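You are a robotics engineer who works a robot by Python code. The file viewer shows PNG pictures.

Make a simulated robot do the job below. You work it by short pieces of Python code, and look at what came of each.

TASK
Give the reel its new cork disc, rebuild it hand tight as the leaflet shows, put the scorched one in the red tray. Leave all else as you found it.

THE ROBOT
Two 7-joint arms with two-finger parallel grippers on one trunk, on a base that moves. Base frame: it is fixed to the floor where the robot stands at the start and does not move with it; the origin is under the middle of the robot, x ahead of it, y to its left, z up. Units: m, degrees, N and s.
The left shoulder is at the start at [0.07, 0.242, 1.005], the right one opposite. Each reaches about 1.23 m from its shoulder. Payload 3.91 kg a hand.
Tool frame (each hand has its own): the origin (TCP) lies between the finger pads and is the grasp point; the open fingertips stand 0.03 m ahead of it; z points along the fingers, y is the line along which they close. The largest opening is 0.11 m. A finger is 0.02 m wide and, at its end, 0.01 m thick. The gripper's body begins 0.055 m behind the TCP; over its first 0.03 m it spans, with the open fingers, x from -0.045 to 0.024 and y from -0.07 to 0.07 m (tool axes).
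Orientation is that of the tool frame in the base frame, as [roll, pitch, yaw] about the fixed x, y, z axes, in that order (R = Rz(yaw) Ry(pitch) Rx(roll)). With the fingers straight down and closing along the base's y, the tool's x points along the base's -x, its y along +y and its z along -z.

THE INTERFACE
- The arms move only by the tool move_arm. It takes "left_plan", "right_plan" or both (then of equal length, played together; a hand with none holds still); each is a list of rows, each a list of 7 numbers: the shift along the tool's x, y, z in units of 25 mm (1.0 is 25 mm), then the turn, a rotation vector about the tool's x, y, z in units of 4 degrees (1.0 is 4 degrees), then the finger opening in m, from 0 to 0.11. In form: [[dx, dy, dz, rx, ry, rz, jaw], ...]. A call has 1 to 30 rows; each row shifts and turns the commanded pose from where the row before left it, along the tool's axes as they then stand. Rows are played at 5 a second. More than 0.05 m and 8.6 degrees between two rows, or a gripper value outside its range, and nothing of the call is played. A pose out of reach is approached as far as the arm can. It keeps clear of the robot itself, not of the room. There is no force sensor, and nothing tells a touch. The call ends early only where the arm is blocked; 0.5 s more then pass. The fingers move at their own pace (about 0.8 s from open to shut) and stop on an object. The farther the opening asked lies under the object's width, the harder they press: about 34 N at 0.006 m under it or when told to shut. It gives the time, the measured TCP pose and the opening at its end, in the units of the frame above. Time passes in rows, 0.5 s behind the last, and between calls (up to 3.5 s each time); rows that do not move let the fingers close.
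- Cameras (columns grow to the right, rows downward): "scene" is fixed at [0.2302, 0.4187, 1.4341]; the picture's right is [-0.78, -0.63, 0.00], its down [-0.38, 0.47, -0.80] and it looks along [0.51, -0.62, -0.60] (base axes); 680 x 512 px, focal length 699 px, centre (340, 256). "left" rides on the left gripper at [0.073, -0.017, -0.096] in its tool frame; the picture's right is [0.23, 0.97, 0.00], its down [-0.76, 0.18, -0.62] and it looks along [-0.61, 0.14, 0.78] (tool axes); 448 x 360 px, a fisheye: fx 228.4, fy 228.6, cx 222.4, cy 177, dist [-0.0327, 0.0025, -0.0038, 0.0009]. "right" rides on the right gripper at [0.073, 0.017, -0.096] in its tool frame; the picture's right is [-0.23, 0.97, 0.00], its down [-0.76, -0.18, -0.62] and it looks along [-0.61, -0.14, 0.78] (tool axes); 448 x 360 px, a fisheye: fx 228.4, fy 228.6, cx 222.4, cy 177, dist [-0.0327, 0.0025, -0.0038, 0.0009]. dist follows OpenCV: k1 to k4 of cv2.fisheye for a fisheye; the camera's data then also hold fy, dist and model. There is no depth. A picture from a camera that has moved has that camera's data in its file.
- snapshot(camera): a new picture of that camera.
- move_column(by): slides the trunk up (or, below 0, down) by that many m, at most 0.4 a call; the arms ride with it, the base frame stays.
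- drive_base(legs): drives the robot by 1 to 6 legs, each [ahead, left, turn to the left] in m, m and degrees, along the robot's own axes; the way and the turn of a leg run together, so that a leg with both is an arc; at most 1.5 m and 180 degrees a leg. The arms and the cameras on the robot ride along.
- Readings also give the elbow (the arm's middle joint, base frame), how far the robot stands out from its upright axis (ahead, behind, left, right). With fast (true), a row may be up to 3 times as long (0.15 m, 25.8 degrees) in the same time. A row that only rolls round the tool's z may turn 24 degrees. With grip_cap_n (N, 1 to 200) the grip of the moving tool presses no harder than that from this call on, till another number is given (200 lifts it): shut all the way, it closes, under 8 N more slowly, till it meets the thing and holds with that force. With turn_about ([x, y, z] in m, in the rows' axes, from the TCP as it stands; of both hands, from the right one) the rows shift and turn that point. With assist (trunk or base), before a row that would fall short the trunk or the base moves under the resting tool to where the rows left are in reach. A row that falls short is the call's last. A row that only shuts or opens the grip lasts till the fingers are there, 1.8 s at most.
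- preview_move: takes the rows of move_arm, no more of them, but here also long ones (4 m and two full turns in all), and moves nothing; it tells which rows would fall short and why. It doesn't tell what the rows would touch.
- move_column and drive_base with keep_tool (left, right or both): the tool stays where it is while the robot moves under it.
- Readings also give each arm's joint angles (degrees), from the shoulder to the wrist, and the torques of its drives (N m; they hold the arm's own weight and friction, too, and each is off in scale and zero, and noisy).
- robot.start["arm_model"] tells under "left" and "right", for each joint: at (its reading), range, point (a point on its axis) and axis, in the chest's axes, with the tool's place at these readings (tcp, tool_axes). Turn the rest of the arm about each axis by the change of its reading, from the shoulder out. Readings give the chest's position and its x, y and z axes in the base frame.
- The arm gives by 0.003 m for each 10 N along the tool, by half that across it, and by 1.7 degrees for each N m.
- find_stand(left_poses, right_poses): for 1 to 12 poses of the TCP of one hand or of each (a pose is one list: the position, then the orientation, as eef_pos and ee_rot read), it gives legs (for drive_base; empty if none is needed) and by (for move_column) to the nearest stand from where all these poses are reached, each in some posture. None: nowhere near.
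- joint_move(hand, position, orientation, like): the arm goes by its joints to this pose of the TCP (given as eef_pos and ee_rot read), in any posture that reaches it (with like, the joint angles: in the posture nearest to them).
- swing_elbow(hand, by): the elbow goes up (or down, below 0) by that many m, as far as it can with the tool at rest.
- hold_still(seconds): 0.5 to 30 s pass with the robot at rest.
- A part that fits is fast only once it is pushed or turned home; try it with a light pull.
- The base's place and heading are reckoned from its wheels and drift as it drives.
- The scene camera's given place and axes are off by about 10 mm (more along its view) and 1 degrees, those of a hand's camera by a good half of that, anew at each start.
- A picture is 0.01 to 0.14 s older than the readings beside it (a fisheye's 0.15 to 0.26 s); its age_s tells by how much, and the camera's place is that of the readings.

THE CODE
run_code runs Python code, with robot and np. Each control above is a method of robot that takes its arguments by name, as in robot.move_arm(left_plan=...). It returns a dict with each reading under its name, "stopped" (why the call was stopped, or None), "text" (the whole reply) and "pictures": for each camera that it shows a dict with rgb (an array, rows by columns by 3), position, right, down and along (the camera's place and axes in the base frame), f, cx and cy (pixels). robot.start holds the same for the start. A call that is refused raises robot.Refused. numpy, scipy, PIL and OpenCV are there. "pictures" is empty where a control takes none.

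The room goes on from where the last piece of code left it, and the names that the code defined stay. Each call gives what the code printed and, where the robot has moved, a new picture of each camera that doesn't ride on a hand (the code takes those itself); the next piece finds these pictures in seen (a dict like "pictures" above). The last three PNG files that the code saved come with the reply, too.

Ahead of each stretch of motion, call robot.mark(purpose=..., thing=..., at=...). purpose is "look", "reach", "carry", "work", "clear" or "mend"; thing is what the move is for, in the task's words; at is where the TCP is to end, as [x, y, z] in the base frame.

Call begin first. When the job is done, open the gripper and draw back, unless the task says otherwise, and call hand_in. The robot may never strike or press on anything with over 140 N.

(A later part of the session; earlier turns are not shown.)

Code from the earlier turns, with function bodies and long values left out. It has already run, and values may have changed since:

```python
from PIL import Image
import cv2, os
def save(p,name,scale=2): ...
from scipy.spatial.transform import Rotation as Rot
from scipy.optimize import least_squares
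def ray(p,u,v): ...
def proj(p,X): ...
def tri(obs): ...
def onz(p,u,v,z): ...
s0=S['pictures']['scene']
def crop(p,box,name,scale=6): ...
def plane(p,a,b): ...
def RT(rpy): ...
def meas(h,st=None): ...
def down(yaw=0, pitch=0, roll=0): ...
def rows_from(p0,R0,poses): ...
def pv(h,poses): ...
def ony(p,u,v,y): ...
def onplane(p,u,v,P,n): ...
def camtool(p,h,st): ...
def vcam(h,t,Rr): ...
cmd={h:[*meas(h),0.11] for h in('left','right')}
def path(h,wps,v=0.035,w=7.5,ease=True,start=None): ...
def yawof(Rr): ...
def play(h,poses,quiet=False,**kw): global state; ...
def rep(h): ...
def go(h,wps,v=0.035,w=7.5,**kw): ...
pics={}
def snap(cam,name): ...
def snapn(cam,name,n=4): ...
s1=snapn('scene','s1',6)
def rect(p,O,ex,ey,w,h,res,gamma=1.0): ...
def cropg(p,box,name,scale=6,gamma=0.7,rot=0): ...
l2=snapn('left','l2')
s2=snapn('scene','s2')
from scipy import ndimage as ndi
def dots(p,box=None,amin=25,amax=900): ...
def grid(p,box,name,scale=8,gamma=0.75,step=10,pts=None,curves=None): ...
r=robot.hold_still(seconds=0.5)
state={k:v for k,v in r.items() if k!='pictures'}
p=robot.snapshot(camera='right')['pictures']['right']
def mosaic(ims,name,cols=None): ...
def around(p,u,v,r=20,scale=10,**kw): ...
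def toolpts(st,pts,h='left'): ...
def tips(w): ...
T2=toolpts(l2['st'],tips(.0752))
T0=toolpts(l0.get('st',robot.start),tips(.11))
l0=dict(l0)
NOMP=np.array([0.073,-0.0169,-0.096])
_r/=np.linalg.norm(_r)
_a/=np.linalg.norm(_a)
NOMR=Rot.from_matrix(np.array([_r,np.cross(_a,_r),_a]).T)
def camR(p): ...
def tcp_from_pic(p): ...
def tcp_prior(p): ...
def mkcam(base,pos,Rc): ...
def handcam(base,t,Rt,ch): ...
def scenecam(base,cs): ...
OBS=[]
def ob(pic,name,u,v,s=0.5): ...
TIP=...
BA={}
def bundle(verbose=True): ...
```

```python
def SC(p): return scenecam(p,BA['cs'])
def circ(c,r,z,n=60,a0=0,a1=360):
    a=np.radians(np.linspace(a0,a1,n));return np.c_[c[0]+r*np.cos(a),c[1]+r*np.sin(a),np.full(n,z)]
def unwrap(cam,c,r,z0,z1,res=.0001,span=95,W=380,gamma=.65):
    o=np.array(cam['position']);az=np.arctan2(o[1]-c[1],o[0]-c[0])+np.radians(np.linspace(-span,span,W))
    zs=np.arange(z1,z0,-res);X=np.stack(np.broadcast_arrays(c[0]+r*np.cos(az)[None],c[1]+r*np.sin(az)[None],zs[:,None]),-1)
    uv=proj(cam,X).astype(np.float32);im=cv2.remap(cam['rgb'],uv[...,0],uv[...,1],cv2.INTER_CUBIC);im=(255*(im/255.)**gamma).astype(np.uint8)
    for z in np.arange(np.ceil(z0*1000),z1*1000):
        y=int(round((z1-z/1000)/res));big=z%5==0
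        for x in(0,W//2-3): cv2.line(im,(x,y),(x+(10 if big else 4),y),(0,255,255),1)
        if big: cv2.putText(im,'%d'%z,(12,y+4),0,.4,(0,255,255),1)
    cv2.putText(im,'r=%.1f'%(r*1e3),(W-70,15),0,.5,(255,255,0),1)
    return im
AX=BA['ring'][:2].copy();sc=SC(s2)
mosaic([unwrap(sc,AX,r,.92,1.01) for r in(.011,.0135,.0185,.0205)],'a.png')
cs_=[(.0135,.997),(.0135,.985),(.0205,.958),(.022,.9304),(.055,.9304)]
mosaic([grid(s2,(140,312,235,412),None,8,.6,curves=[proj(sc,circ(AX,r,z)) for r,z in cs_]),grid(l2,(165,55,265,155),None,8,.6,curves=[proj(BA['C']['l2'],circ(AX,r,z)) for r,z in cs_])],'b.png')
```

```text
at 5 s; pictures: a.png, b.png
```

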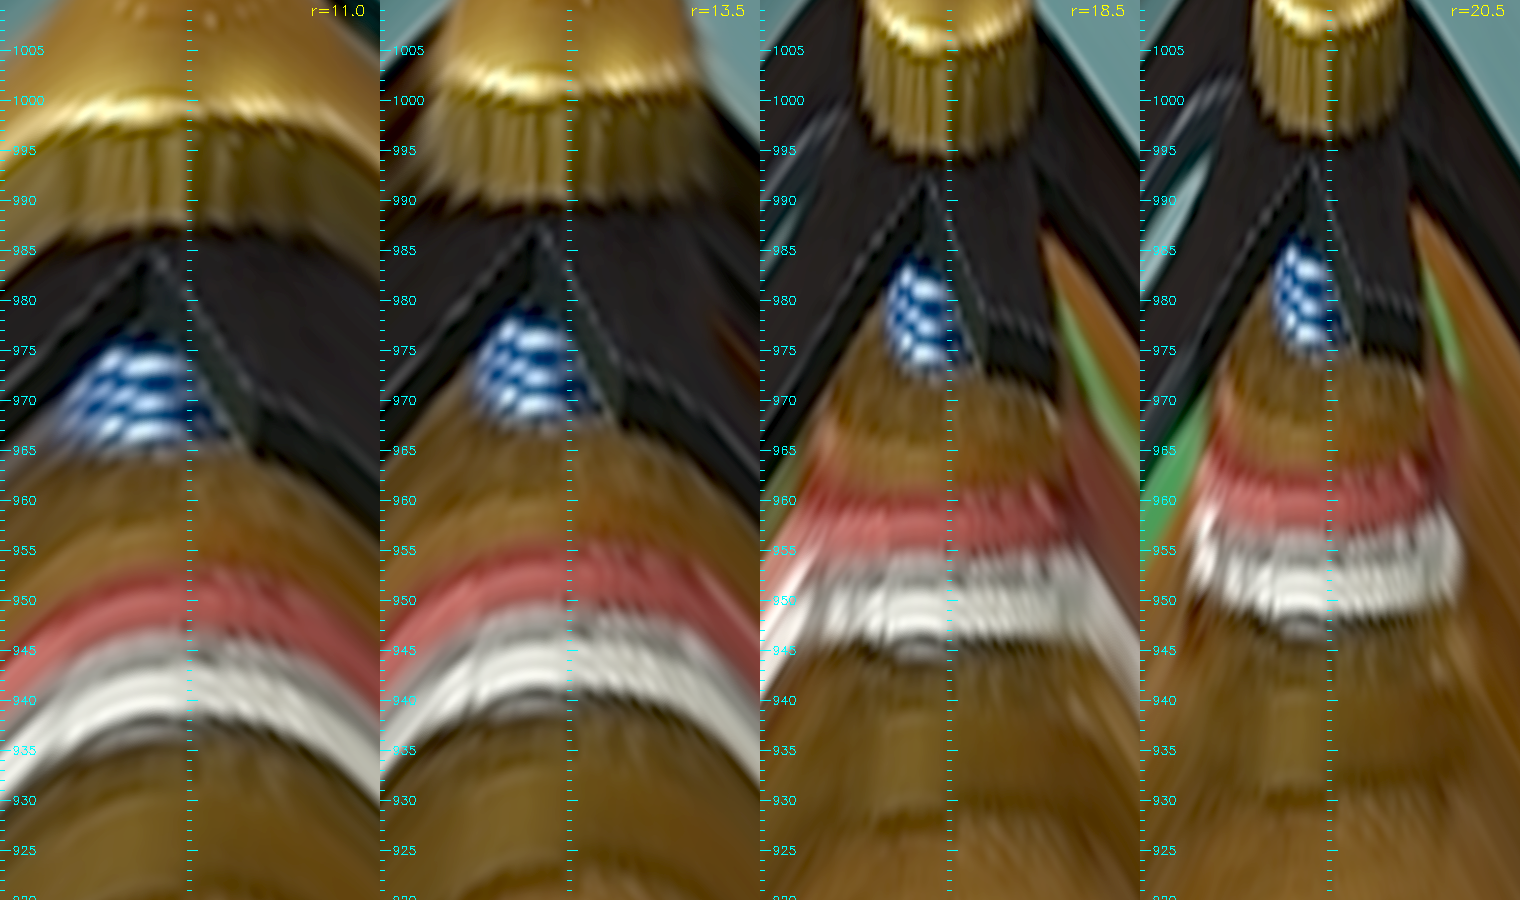

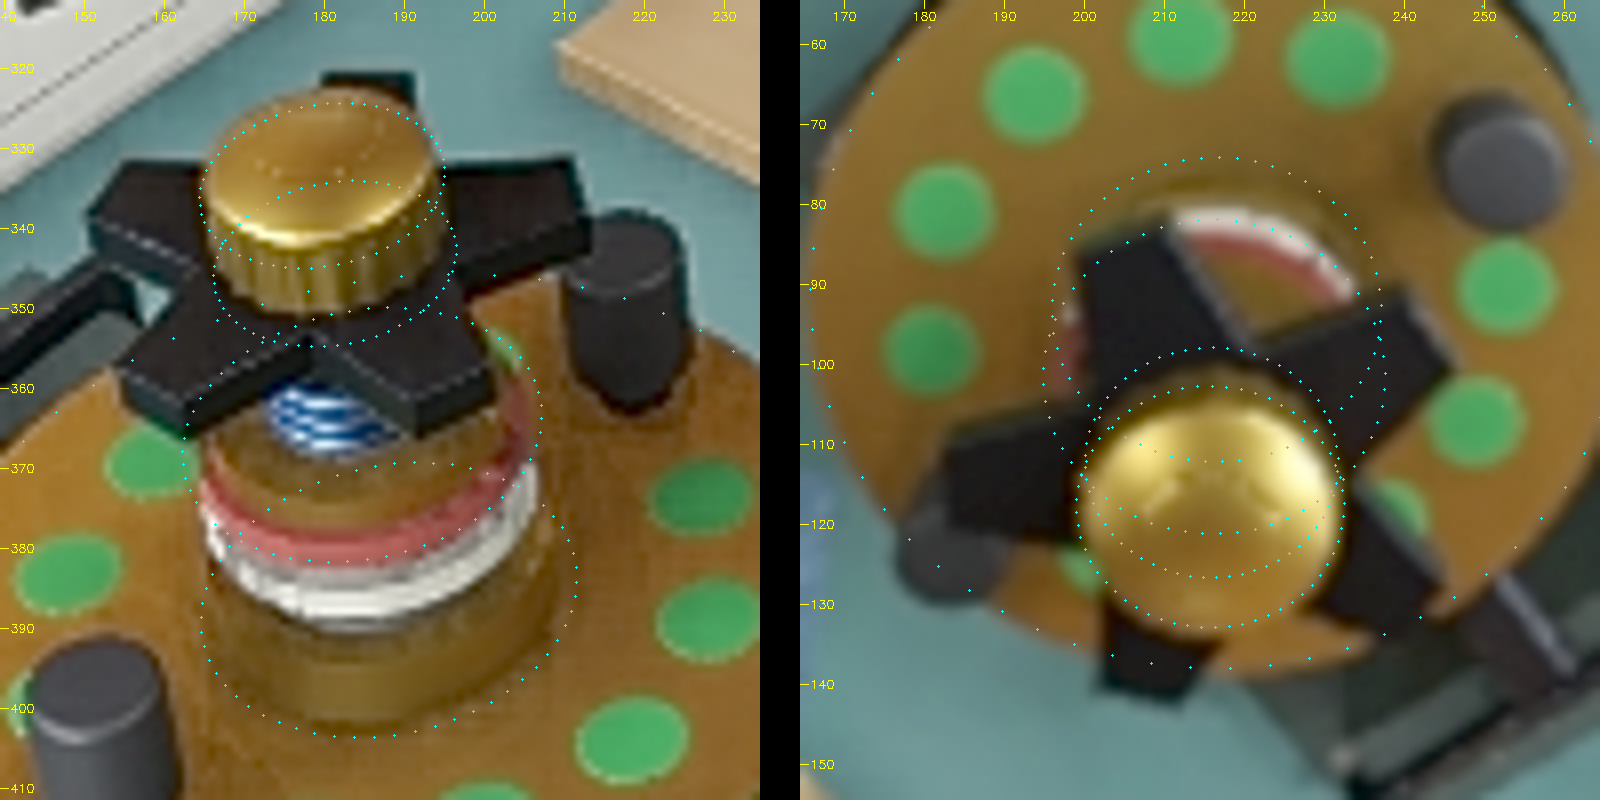

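```python
off=BA['T']['l2'][0]-cmd['left'][0];print('off',off*1e3,BA['T']['l2'][1].as_euler('xyz',degrees=True))
def dotpos(k,ring=None):
    ring=BA['ring'] if ring is None else ring;a=ring[4]+k*np.pi/6;return ring[:3]+ring[3]*np.array([np.cos(a),np.sin(a),0])
def match_dots(p,tol=6):
    t,Rt=tcp_prior(p);c=handcam(p,t,Rt,BA['ch']);out=[]
    D=dots(p,amax=1500)
    for k in[0,1,2,3,4,6,7,8,9,10]:
        X=dotpos(k);e=proj(c,circ(X,.0067,X[2],24));area=cv2.contourArea(e.astype(np.float32));q=proj(c,X)
        for u,v,ar in D:
            if np.hypot(u-q[0],v-q[1])<tol and .88<ar/area<1.25: out.append((k,u,v,round(ar/area,2)))
    return out
def hand_pose(p,extra=(),usedots=True,verbose=True):
    t0,R0=tcp_prior(p);o=[(dotpos(k),u,v,.2) for k,u,v,_ in(match_dots(p) if usedots else [])]+list(extra)
    def f(x):
        c=handcam(p,t0+x[:3],Rot.from_rotvec(x[3:])*R0,BA['ch'])
        return np.r_[np.ravel([(proj(c,X)-[u,v])/s for X,u,v,s in o]),x[:3]/.0008,x[3:]/.0015]
    s=least_squares(f,np.zeros(6),x_scale=1e-3,loss='soft_l1',f_scale=2);t=t0+s.x[:3];Rt=Rot.from_rotvec(s.x[3:])*R0
    if verbose: print('pose',t.round(4),'tilt',np.degrees(Rt.apply([0,0,1])[:2]).round(2),'vs prior',(s.x[:3]*1e3).round(1),'n',len(o),'cost',round(s.cost,1),'off',((t-cmd['left'][0])*1e3).round(1))
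    p['T']=(t,Rt);return t,Rt
def HC(p): return handcam(p,*p['T'],BA['ch'])
print(match_dots(l2))
tg=np.array([*AX,1.022])
go('left',[(tg-off,down(-45),.042)],v=.015)
l3=snapn('left','l3',3);s3=snapn('scene','s3',3)
print(match_dots(l3));t,Rt=hand_pose(l3)
mosaic([grid(s3,(130,280,240,400),None,6,.6,pts=proj(SC(s3),t+Rt.apply(tips(state['left_grip_width'])))),grid(l3,(150,40,290,180),None,6,.6,curves=[proj(HC(l3),circ(AX,.0127,1.0))])],'b.png')
```

```text
off [0.92862644 3.4741575  1.83571275] [1.79937221e+02 9.43916763e-02 1.34993966e+02]
[(0, np.float64(231.72), np.float64(61.85), 0.93), (1, np.float64(212.1), np.float64(59.12), 0.96), (2, np.float64(193.82), np.float64(66.39), 0.96), (3, np.float64(182.52), np.float64(80.92), 0.94), (9, np.float64(248.85), np.float64(107.11), 0.92), (10, np.float64(252.72), np.float64(90.3), 0.98)]
left t 6.9 pos [0.6337 0.1412 1.0207] err mm [-2.   1.6  0.5] rot err [ 0.07  0.21 -0.1 ] yaw -45.1 grip 0.0421 
   q [100.9, 45.3, -78.4, 117.7, -74.1, 103.2, -150.0] tau [40.95, -4.55, 18.47, -3.02, 0.47, -0.06, -0.11]
[(0, np.float64(245.71), np.float64(69.35), 0.94), (1, np.float64(221.66), np.float64(65.72), 0.99), (2, np.float64(199.16), np.float64(74.52), 0.97), (3, np.float64(185.39), np.float64(92.41), 0.98), (10, np.float64(270.2), np.float64(104.12), 0.97)]
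pose [0.6335 0.1417 1.0205] tilt [-0.23  0.09] vs prior [-0.4  0.5 -0.5] n 5 cost 2.5 off [-2.2  2.1  0.3]
at 7 s; pictures: scene, b.png
```

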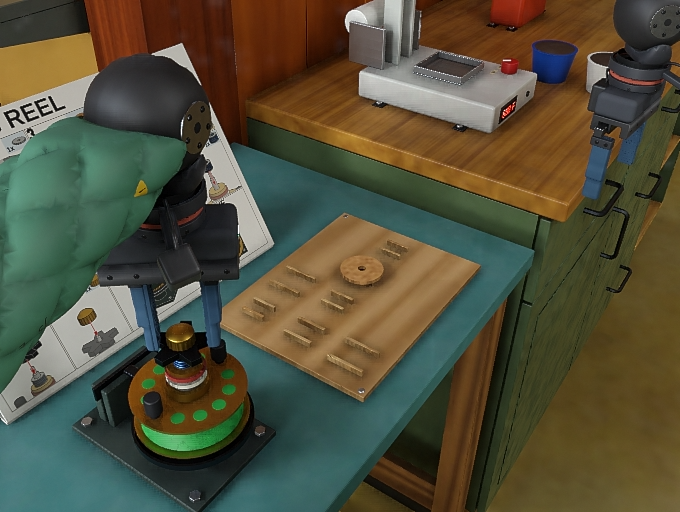

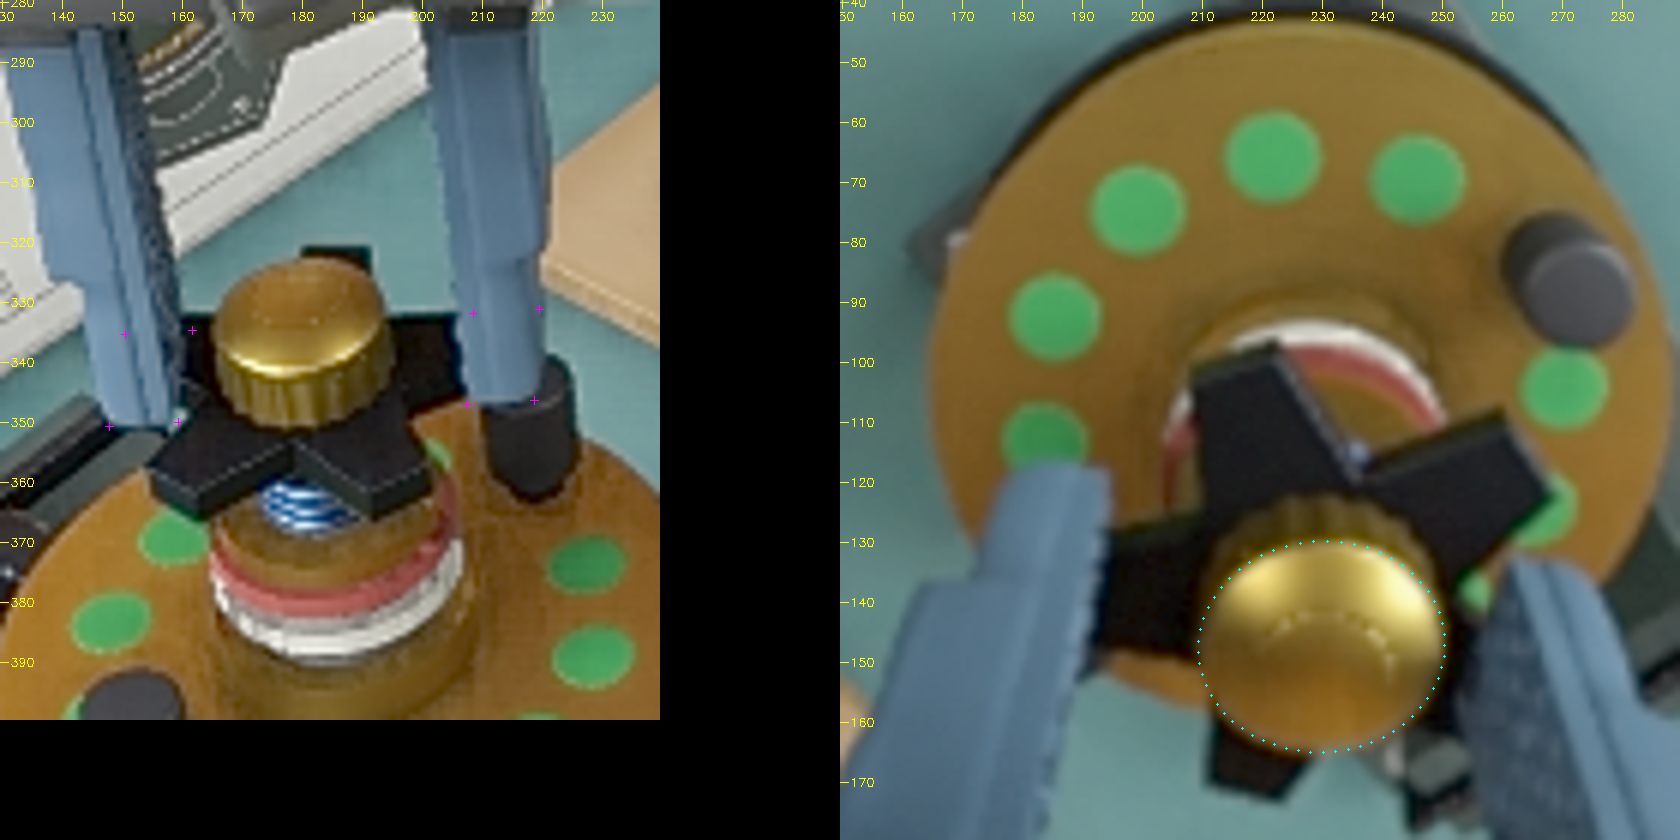

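```python
def wait(s=0.5):
    global state
    r=robot.hold_still(seconds=s);state={k:v for k,v in r.items() if k!='pictures'};return r
print(state['chest position'],state['chest axes'])
wait(1.0);rep('left');print(state['chest position'],state['chest axes'])
l4=snapn('left','l4',3);print(match_dots(l4));hand_pose(l4)
```

```text
[0.007, -0.0016, 1.0061] [[1.0, 0.0, -0.0066], [0.0, 1.0, 0.0016], [0.0066, -0.0016, 1.0]]
left t 7.9 pos [0.6338 0.1412 1.0209] err mm [-1.9  1.6  0.7] rot err [ 0.07  0.21 -0.1 ] yaw -45.1 grip 0.0421 
   q [100.9, 45.3, -78.4, 117.7, -74.1, 103.2, -150.0] tau [40.41, -4.93, 17.9, -2.38, 0.46, -0.03, -0.07]
[0.007, -0.0016, 1.0061] [[1.0, 0.0, -0.0066], [0.0, 1.0, 0.0016], [0.0066, -0.0016, 1.0]]
[(0, np.float64(245.62), np.float64(69.23), 0.95), (1, np.float64(221.55), np.float64(65.56), 0.98), (2, np.float64(199.1), np.float64(74.28), 0.98), (3, np.float64(185.32), np.float64(92.14), 0.97), (10, np.float64(270.03), np.float64(103.91), 0.97)]
pose [0.6336 0.1417 1.0208] tilt [-0.22  0.08] vs prior [-0.4  0.5 -0.4] n 5 cost 1.9 off [-2.1  2.1  0.6]
at 8 s; pictures: scene
```

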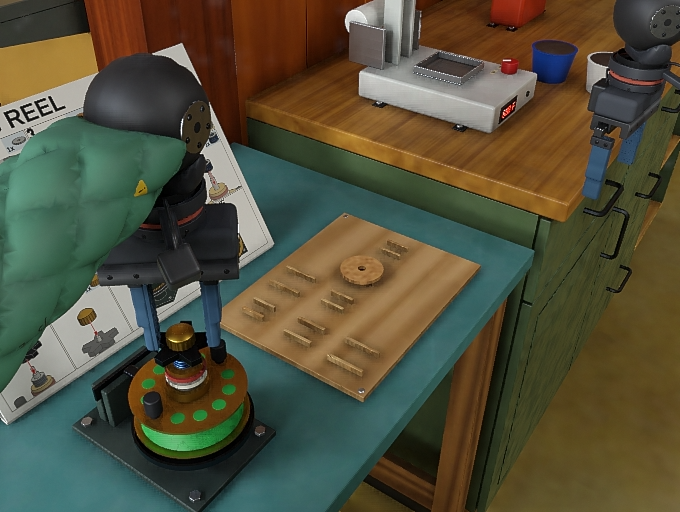

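```python
def nudge(p,tg,jaw=None,Q=None,**kw):
    d=np.array(tg)-p['T'][0]
    return go('left',[(cmd['left'][0]+d,Q or cmd['left'][1],cmd['left'][2] if jaw is None else jaw)],**kw)
nudge(l4,[*AX,1.022],.032)
l5=snapn('left','l5',3);hand_pose(l5)
```

```text
left t 8.5 pos [0.6363 0.1425 1.0232] err mm [-2.5  1.6  1.8] rot err [-0.14 -0.14  0.  ] yaw -45.0 grip 0.032 
   q [100.8, 45.5, -78.2, 117.5, -74.3, 103.1, -150.4] tau [40.97, -5.42, 17.88, -2.26, 0.41, 0.0, -0.02]
pose [0.6362 0.1435 1.0223] tilt [ 0.14 -0.12] vs prior [-0.6  0.3  0.1] n 6 cost 2.8 off [-2.5  2.5  0.9]
at 9 s; pictures: scene
```

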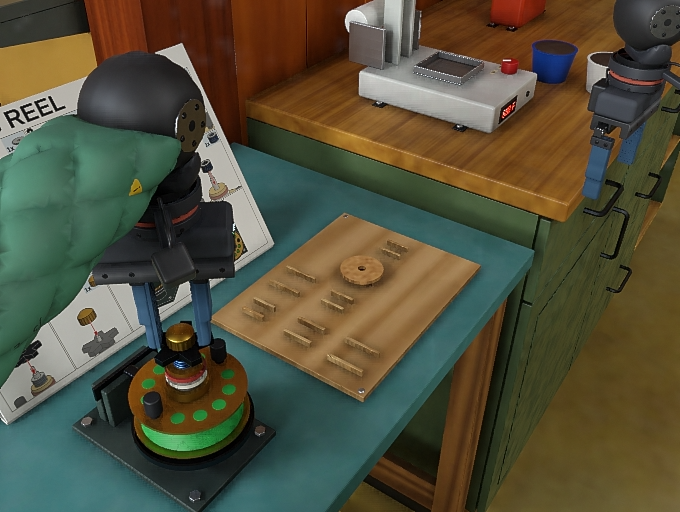

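```python
def grip(j,**kw): return play('left',[(cmd['left'][0],cmd['left'][1],j)],**kw)
def turn(deg,rise=0,step=8.,jaw=None,**kw):
    p,Q,j=cmd['left'];n=int(np.ceil(abs(deg)/step));j2=j if jaw is None else jaw
    return play('left',[(p+[0,0,rise*(i+1)/n],Rot.from_euler('z',deg*(i+1)/n,degrees=True)*Q,j2) for i in range(n)],**kw)
robot.mark(purpose='work',thing='cap nut',at=[*AX,1.024])
grip(0.0)
l6=snapn('left','l6',3);hand_pose(l6)
r=turn(104,.0005)
l7=snapn('left','l7',3);s7=snapn('scene','s7',3);hand_pose(l7)
print([x for x in r['text'].split('\n') if 'allow' in x])
mosaic([grid(l6,(150,40,290,180),None,5,.6),grid(l7,(150,40,290,180),None,5,.6)],'b.png')
cropg(l7,(0,0,448,240),'a.png',3,0.8)
```

```text
left t 9.3 pos [0.6365 0.1421 1.0231] err mm [-2.3  1.2  1.7] rot err [-0.07 -0.07 -0.1 ] yaw -45.1 grip 0.0242 
   q [100.8, 45.4, -78.3, 117.4, -74.3, 103.1, -150.4] tau [40.05, -4.78, 17.85, -2.97, 0.23, 0.13, -0.06]
pose [0.6364 0.1429 1.0223] tilt [ 0.06 -0.05] vs prior [-0.6  0.2  0.2] n 6 cost 2.5 off [-2.3  2.   0.9]
left t 12.3 pos [0.6367 0.1427 1.0234] err mm [-2.1  1.8  1.5] rot err [ 0.22 -0.02  0.3 ] yaw 59.3 grip 0.0238 
   q [108.8, 45.8, -87.6, 117.2, -71.4, 98.0, -47.8] tau [37.88, -11.59, 17.08, -3.04, 0.43, -1.36, -0.19]
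pose [0.6369 0.1437 1.0225] tilt [0.04 0.2 ] vs prior [0. 0. 0.] n 0 cost 0.0 off [-1.9  2.7  0.6]
["left joints allow a turn about the tool's z of: [120.0, -240.0]"]
at 12 s; pictures: scene, b.png, a.png
```

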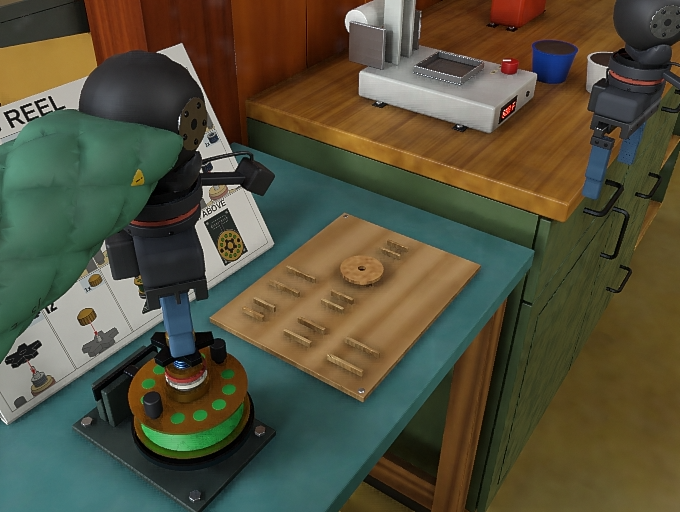

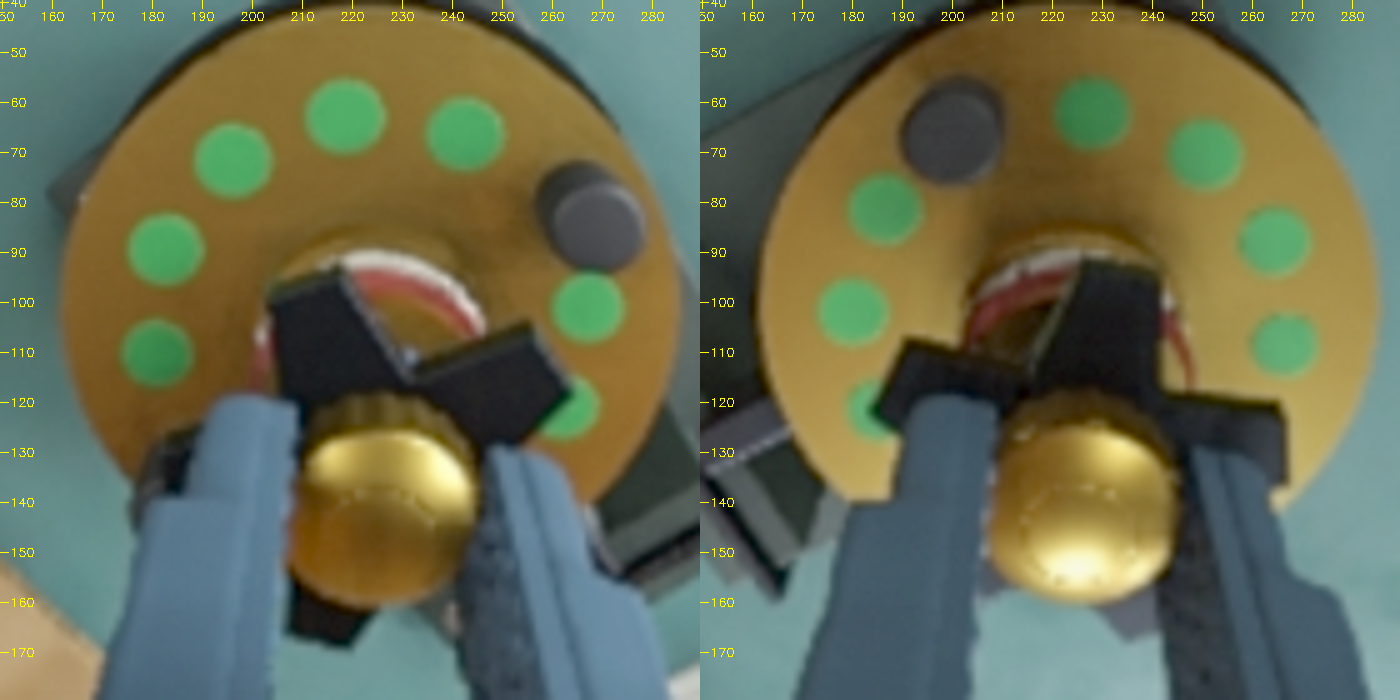

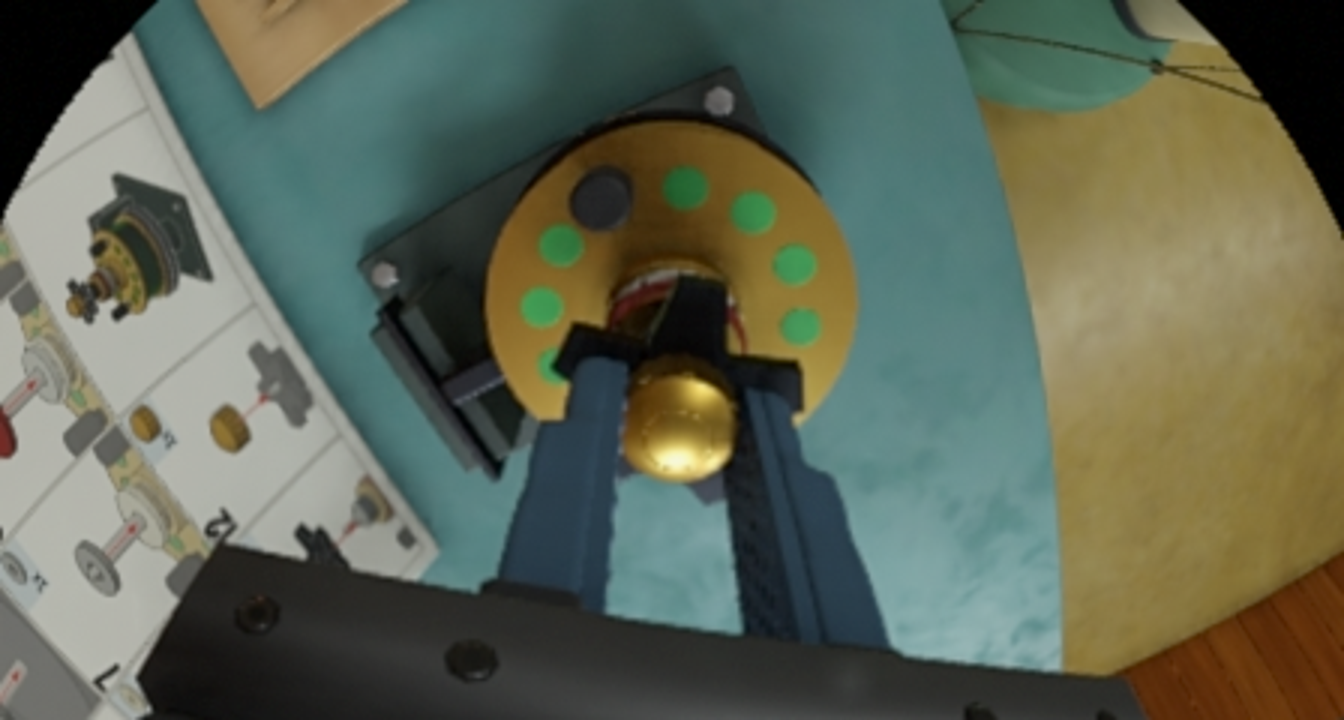

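```python
def match_dots(p,tol=5,cam=None,rd=.0066):
    if cam is None:
        t,Rt=tcp_prior(p);cam=handcam(p,t,Rt,BA['ch'])
    a=p.get('f32',p['rgb'].astype(np.float32));d=(a[...,1]-a[...,0])/(a[...,1]+a[...,0]+10);gb=(a[...,1]-a[...,2])/(a[...,1]+a[...,2]+10)
    lab,n=ndi.label((d>.08)&(gb>.08));out=[];H,W=d.shape
    for k in[0,1,2,3,4,6,7,8,9,10]:
        X=dotpos(k);e=proj(cam,circ(X,rd,X[2],40)).astype(np.float32);m=cv2.moments(e);area=m['m00'];q=proj(cam,X)
        if not(8<q[0]<W-8 and 8<q[1]<H-8): continue
        i=lab[int(round(q[1])),int(round(q[0]))]
        if not i: continue
        mm=lab==i
        if not .85<mm.sum()/area<1.3: continue
        big=ndi.binary_dilation(mm,iterations=1);ring=ndi.binary_dilation(mm,iterations=3)&~ndi.binary_dilation(mm,iterations=2)
        dd=a[...,1]-a[...,0];hi=np.median(dd[ndi.binary_erosion(mm,iterations=2)]);lo=np.median(dd[ring])
        if np.mean(dd[ring]>-6)>.12: continue
        w=np.clip(((dd-lo)/(hi-lo)-.25)/.5,0,1)*big;y,x=ndi.center_of_mass(w)
        x-=m['m10']/area-q[0];y-=m['m01']/area-q[1]
        if np.hypot(x-q[0],y-q[1])<tol: out.append((k,round(float(x),2),round(float(y),2),round(float(w.sum()/area),2)))
    return out
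print(match_dots(l7));hand_pose(l7)
r=turn(104,.0006)
l8=snapn('left','l8',3);s8=snapn('scene','s8',3);print(match_dots(l8));hand_pose(l8)
mosaic([grid(l8,(150,40,290,180),None,5,.6),grid(s8,(130,290,240,400),None,6,.6)],'b.png')
cropg(l8,(0,0,448,240),'a.png',3,0.8)
```

```text
[(1, 266.61, 108.63, 0.86), (2, 264.51, 87.82, 0.9), (3, 250.65, 70.42, 0.9), (4, 228.05, 62.19, 0.88), (6, 186.47, 81.37, 0.9), (7, 180.06, 101.96, 0.89)]
pose [0.6371 0.1432 1.0221] tilt [0.02 0.2 ] vs prior [ 0.2 -0.5 -0.3] n 6 cost 62.9 off [-1.7  2.2  0.2]
left t 15.2 pos [0.6371 0.143  1.0233] err mm [-1.7  2.1  0.8] rot err [-0.01  0.32 -0.1 ] yaw 162.9 grip 0.0238 
   q [117.7, 45.5, -98.4, 117.0, -67.6, 91.6, 53.3] tau [37.04, -10.95, 16.79, -8.09, -1.15, -1.71, -0.16]
[(6, 257.91, 77.23, 0.95), (7, 238.62, 64.23, 0.93), (8, 214.33, 62.75, 0.93), (9, 193.01, 73.36, 0.92), (10, 181.2, 92.13, 0.93)]
pose [0.6367 0.1425 1.0229] tilt [-0.24 -0.04] vs prior [-0.4 -0.4 -0.2] n 5 cost 57.1 off [-2.   1.6  0.4]
at 15 s; pictures: scene, b.png, a.png
```

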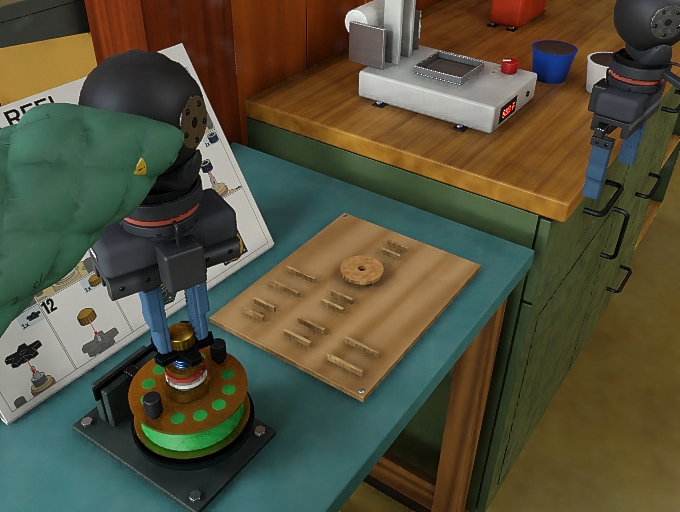

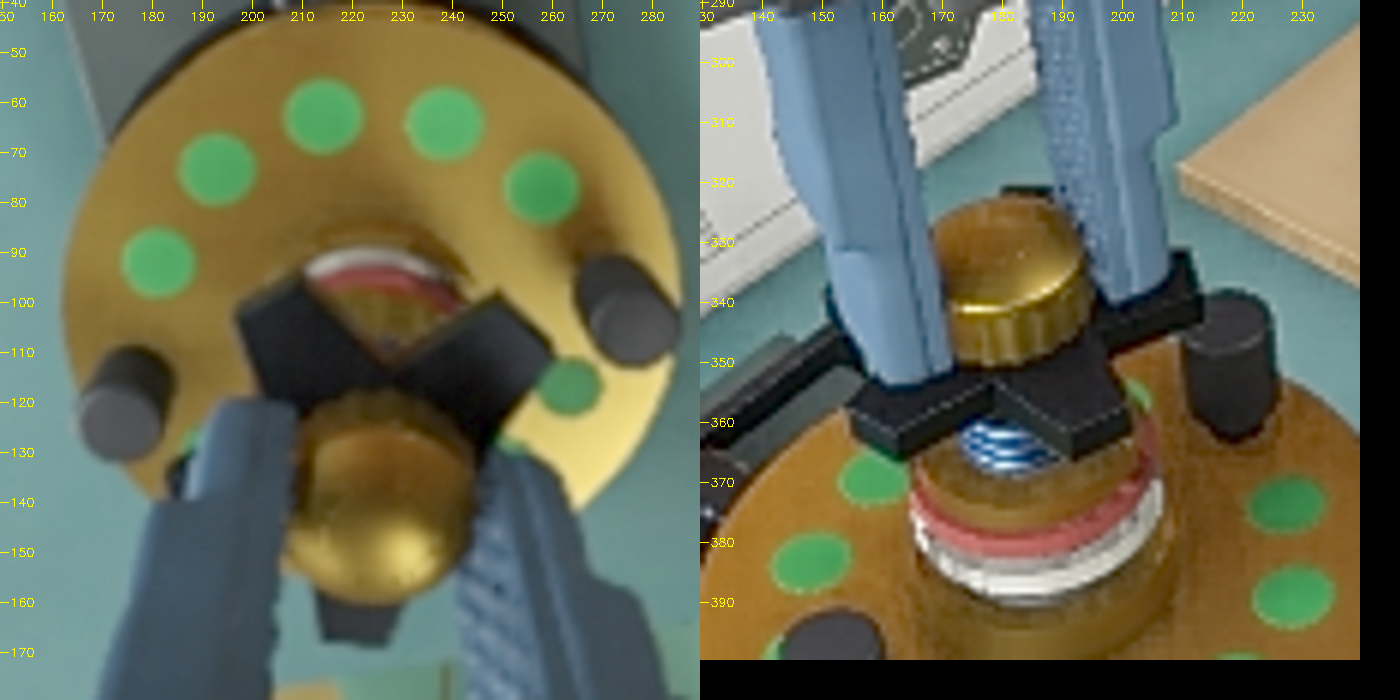

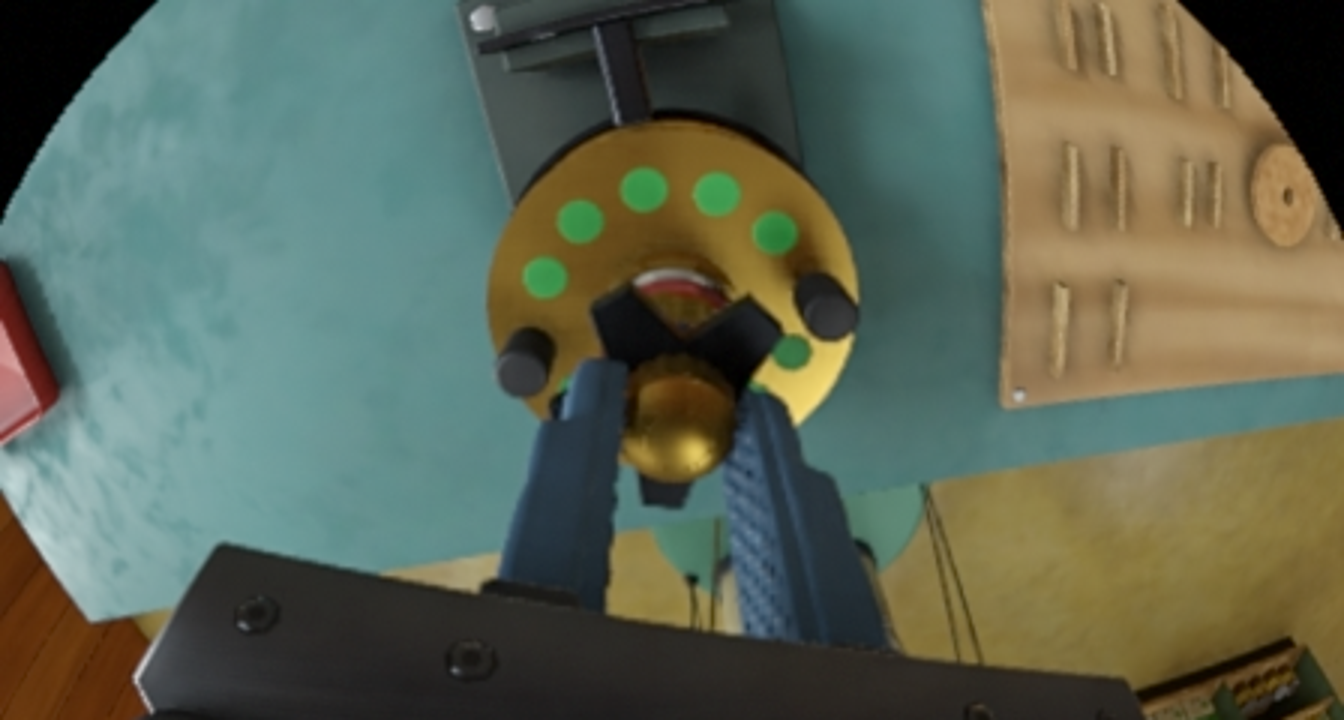

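```python
r=turn(104,.002)
l9=snapn('left','l9',3);s9=snapn('scene','s9',3);print(match_dots(l9));hand_pose(l9)
mosaic([grid(l9,(150,40,290,180),None,5,.6),grid(s9,(130,290,240,400),None,6,.6)],'b.png')
cropg(l9,(0,0,448,240),'a.png',3,0.8)
print([x for x in r['text'].split('\n') if 'allow' in x])
```

```text
left t 18.1 pos [0.6374 0.1426 1.0231] err mm [-1.4  1.7 -1.4] rot err [-0.19  0.21 -0.  ] yaw -93.0 grip 0.0238 
   q [127.1, 43.9, -109.8, 117.1, -63.6, 84.6, 154.3] tau [38.43, -11.85, 18.06, -9.21, -0.46, -0.84, -0.18]
[(0, 202.34, 67.09, 0.89), (1, 185.69, 82.74, 0.88), (2, 180.27, 103.32, 0.89), (8, 266.81, 106.8, 0.97), (9, 263.7, 86.13, 0.95), (10, 248.87, 69.24, 0.95)]
pose [0.6368 0.1428 1.0229] tilt [-0.2 -0.1] vs prior [-0.4  0.4 -0.4] n 6 cost 65.5 off [-2.   1.8 -1.6]
["left joints allow a turn about the tool's z of: [330.0, -20.0]"]
at 18 s; pictures: scene, b.png, a.png
```

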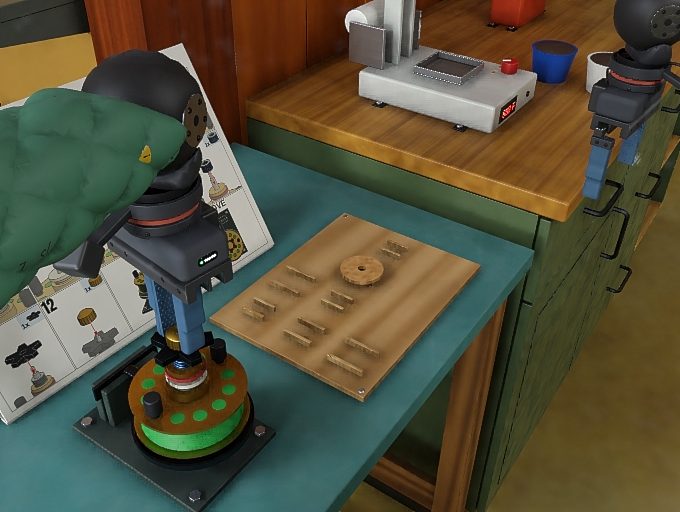

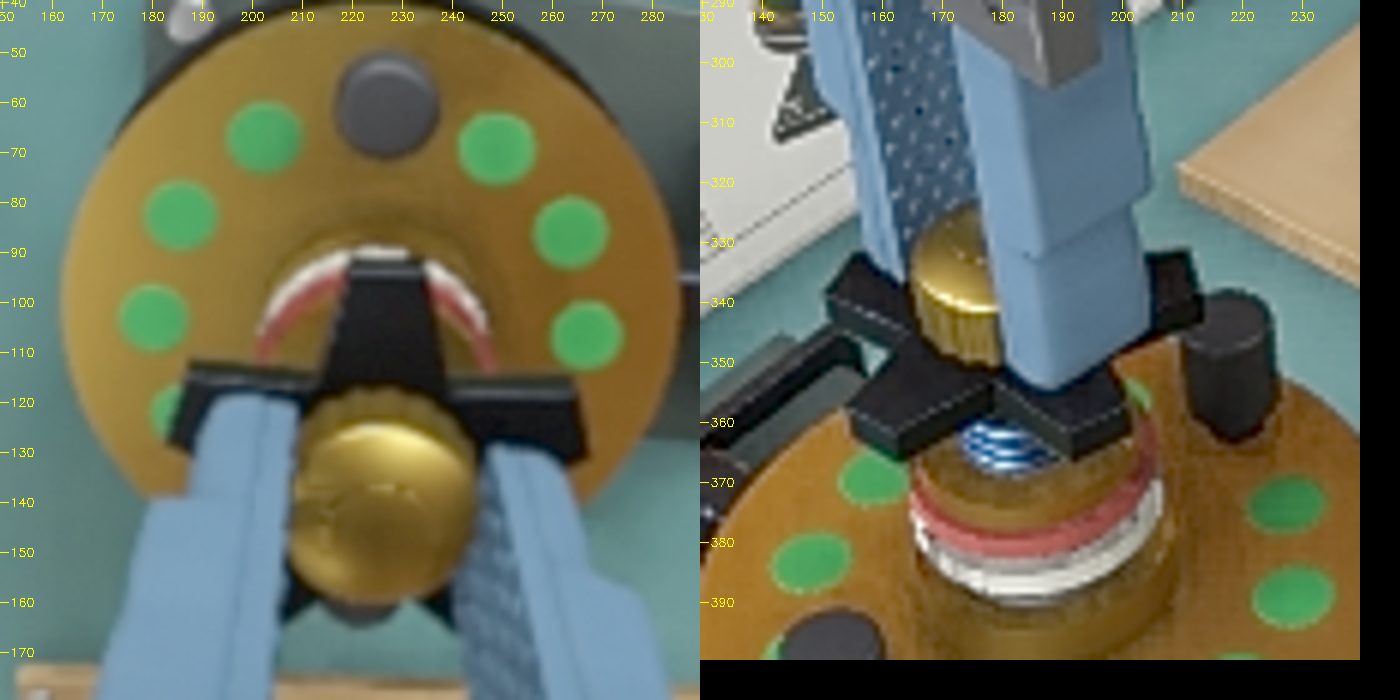

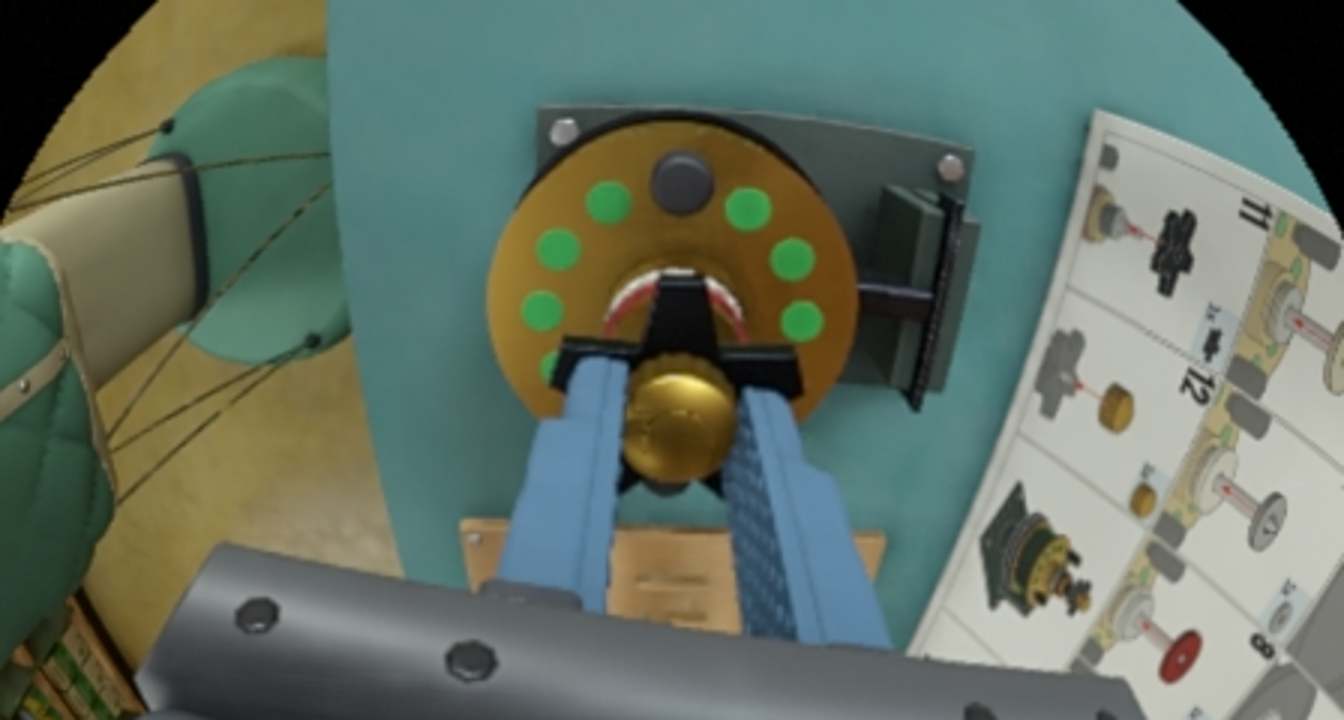

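```python
l8=pics['l8']
names=['bFL','bFR','bNL','bNR','cFL','cNL','sNL','cork','gBL','pFL']
ims=[];lab=[]
for n in('l7','l8','l9'):
    c=HC(pics[n])
    for k in names:
        q=proj(c,BA['pts'][k])
        if 5<q[0]<443 and 3<q[1]<195 and np.hypot(q[0]-222,q[1]-177)<245:
            im=around(pics[n],q[0],q[1],12,11,pts=[q],step=5);cv2.putText(im,n+' '+k,(120,255),0,.6,(255,255,255),2);ims.append(im)
mosaic(ims,'a.png',6)
mosaic([grid(s,(160,315,200,358),None,10,.6,step=5) for s in(s3,s8,s9)],'b.png')
```

```text
at 18 s; pictures: a.png, b.png
```

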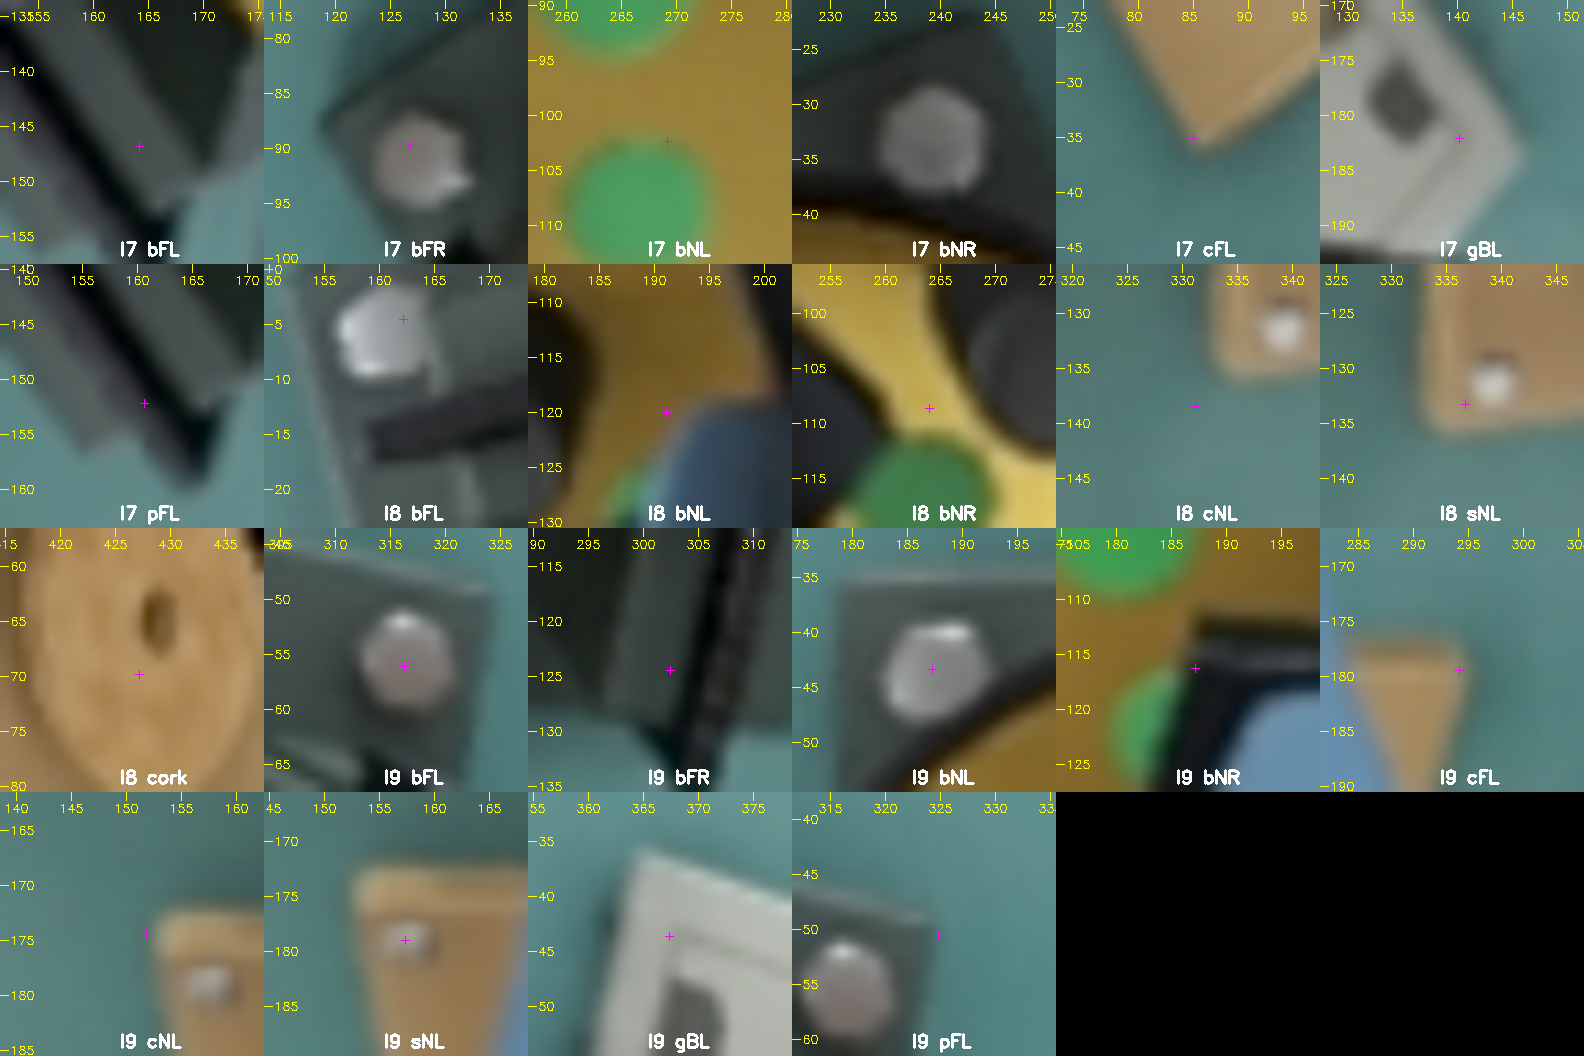

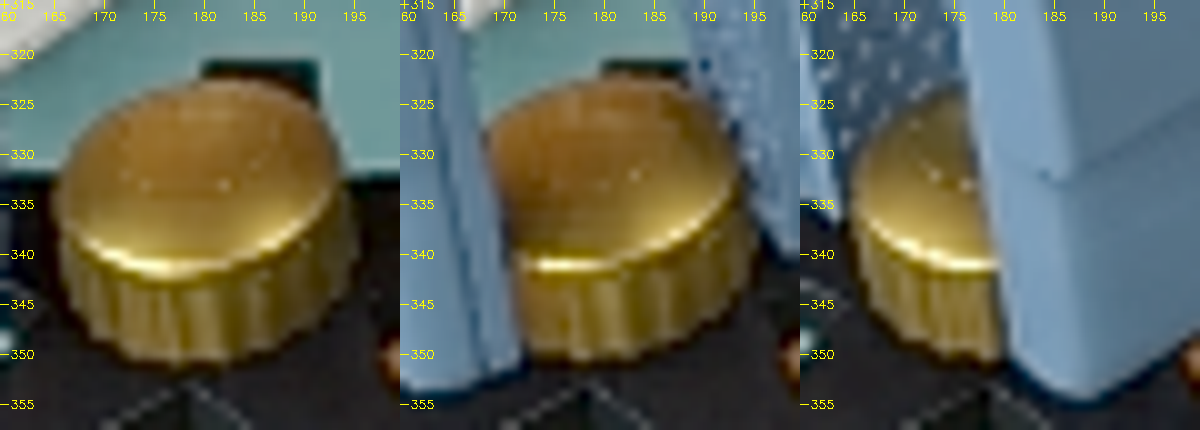

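```python
for s in(s1,s3,s8,s9): print(match_dots(s,cam=SC(s)))
OBS=[o for o in OBS if not o[1].startswith('dot') or o[0]=='l0']
for k,u,v,_ in match_dots(s1,cam=SC(s1)): ob('S','dot%d'%k,u,v,.2)
for n in('l2','l4','l5','l7','l8','l9'):
    for k,u,v,_ in match_dots(pics[n]): ob(n,'dot%d'%k,u,v,.2)
for a,n,u,v in[('l7','bFR',127.6,91.2),('l7','bNR',239.2,33.5),('l7','cFL',85.7,36.4),('l7','gBL',141.3,183),('l8','bFL',160.2,6),('l8','cNL',333.2,136),('l8','sNL',339.3,131.6),('l8','cork',428.9,65.2),('l9','bFL',316.5,56),('l9','bNL',187.5,44),('l9','sNL',157.6,179),('l9','gBL',367.8,43.3),('l9','pFL',324.3,49.7),('l9','cNL',152.7,175.5),('l9','cFL',295,179)]: ob(a,n,u,v,.6)
OBS=[o for o in OBS if not(o[0]=='l2' and o[1] in('cNL','bFR'))]
bundle()
```

```text
[(0, 177.32, 417.76, 0.9), (1, 199.73, 414.81, 0.93), (2, 218.56, 404.08, 0.93), (3, 228.48, 388.97, 0.91), (4, 227.35, 373.66, 0.89), (9, 148.1, 383.21, 0.9)]
[(0, 177.33, 417.77, 0.9), (1, 199.74, 414.82, 0.93), (2, 218.57, 404.08, 0.93), (3, 228.48, 388.97, 0.91), (4, 227.37, 373.67, 0.89), (9, 148.11, 383.19, 0.9)]
[(0, 177.33, 417.77, 0.9), (1, 199.75, 414.8, 0.93), (2, 218.57, 404.07, 0.93), (3, 228.49, 388.98, 0.91), (4, 227.36, 373.67, 0.89), (9, 148.12, 383.19, 0.9)]
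[(0, 177.33, 417.76, 0.9), (1, 199.73, 414.81, 0.93), (2, 218.57, 404.08, 0.93), (3, 228.48, 388.98, 0.91), (4, 227.4, 373.66, 0.89), (9, 148.12, 383.19, 0.9)]
cost 192.7 n 257 
hand [-4.4 -2.1 -4. ] [0.13 0.45 0.58] sd [0.5 0.4 0.8] 
scene [ 8.2 -5.6 -3.5] [ 0.27  0.37 -1.02] 
ring [0.6369 0.1429 0.9306 0.0389 2.1817] sd [0.3 0.3 0.8 0.2] fg [-0.37  0.41  0.02]
[('l2', 'gBL', [0.1, -0.9]), ('l0', 'cork', [-0.6, 1.0]), ('l7', 'cFL', [-0.3, -1.1]), ('l8', 'bFL', [0.9, -0.5]), ('l8', 'cork', [-1.1, 1.3]), ('l2', 'scene(-1, 1)', [-0.0, 1.8]), ('l2', 'scene(1, -1)', [-0.8, -0.7])]
{'bFL': [0.7444, 0.2007, 0.8506], 'bFR': [0.7529, 0.1054, 0.8506], 'bNL': [0.5899, 0.1866, 0.8505], 'bNR': [0.5981, 0.0915, 0.8505], 'cFL': [0.774, 0.0045, 0.8454], 'cFR': [0.7981, -0.2936, 0.8454], 'cNL': [0.5458, -0.0166, 0.8453], 'cNR': [0.5696, -0.3137, 0.8453], 'cork': [0.6814, -0.1861, 0.8586], 'gBL': [0.8128, 0.2444, 0.8523], 'gBR': [0.8311, -0.1601, 0.846], 'pFL': [0.7574, 0.2115, 0.8423], 'sFR': [0.7903, -0.2864, 0.846], 'sNL': [0.5539, -0.0236, 0.846], 'tab': [0.5366, -0.4153, 0.8306]}
{'l0': ([0.4, 0.7, 0.3], [0.01, -0.03, 0.26]), 'l2': ([0.2, -0.3, -0.0], [0.04, -0.04, 0.67]), 'l4': ([-0.3, 0.1, -0.2], [-0.01, 0.01, 0.07]), 'l5': ([-0.4, 0.0, 0.2], [-0.02, 0.01, 0.14]), 'l7': ([0.4, -0.7, 0.1], [-0.05, 0.03, -1.94]), 'l8': ([-0.3, -0.1, -0.2], [-0.02, 0.02, -1.88]), 'l9': ([-0.1, 0.3, -0.1], [0.01, 0.01, -2.05])}
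at 18 s; pictures: none, as the robot has not moved
```

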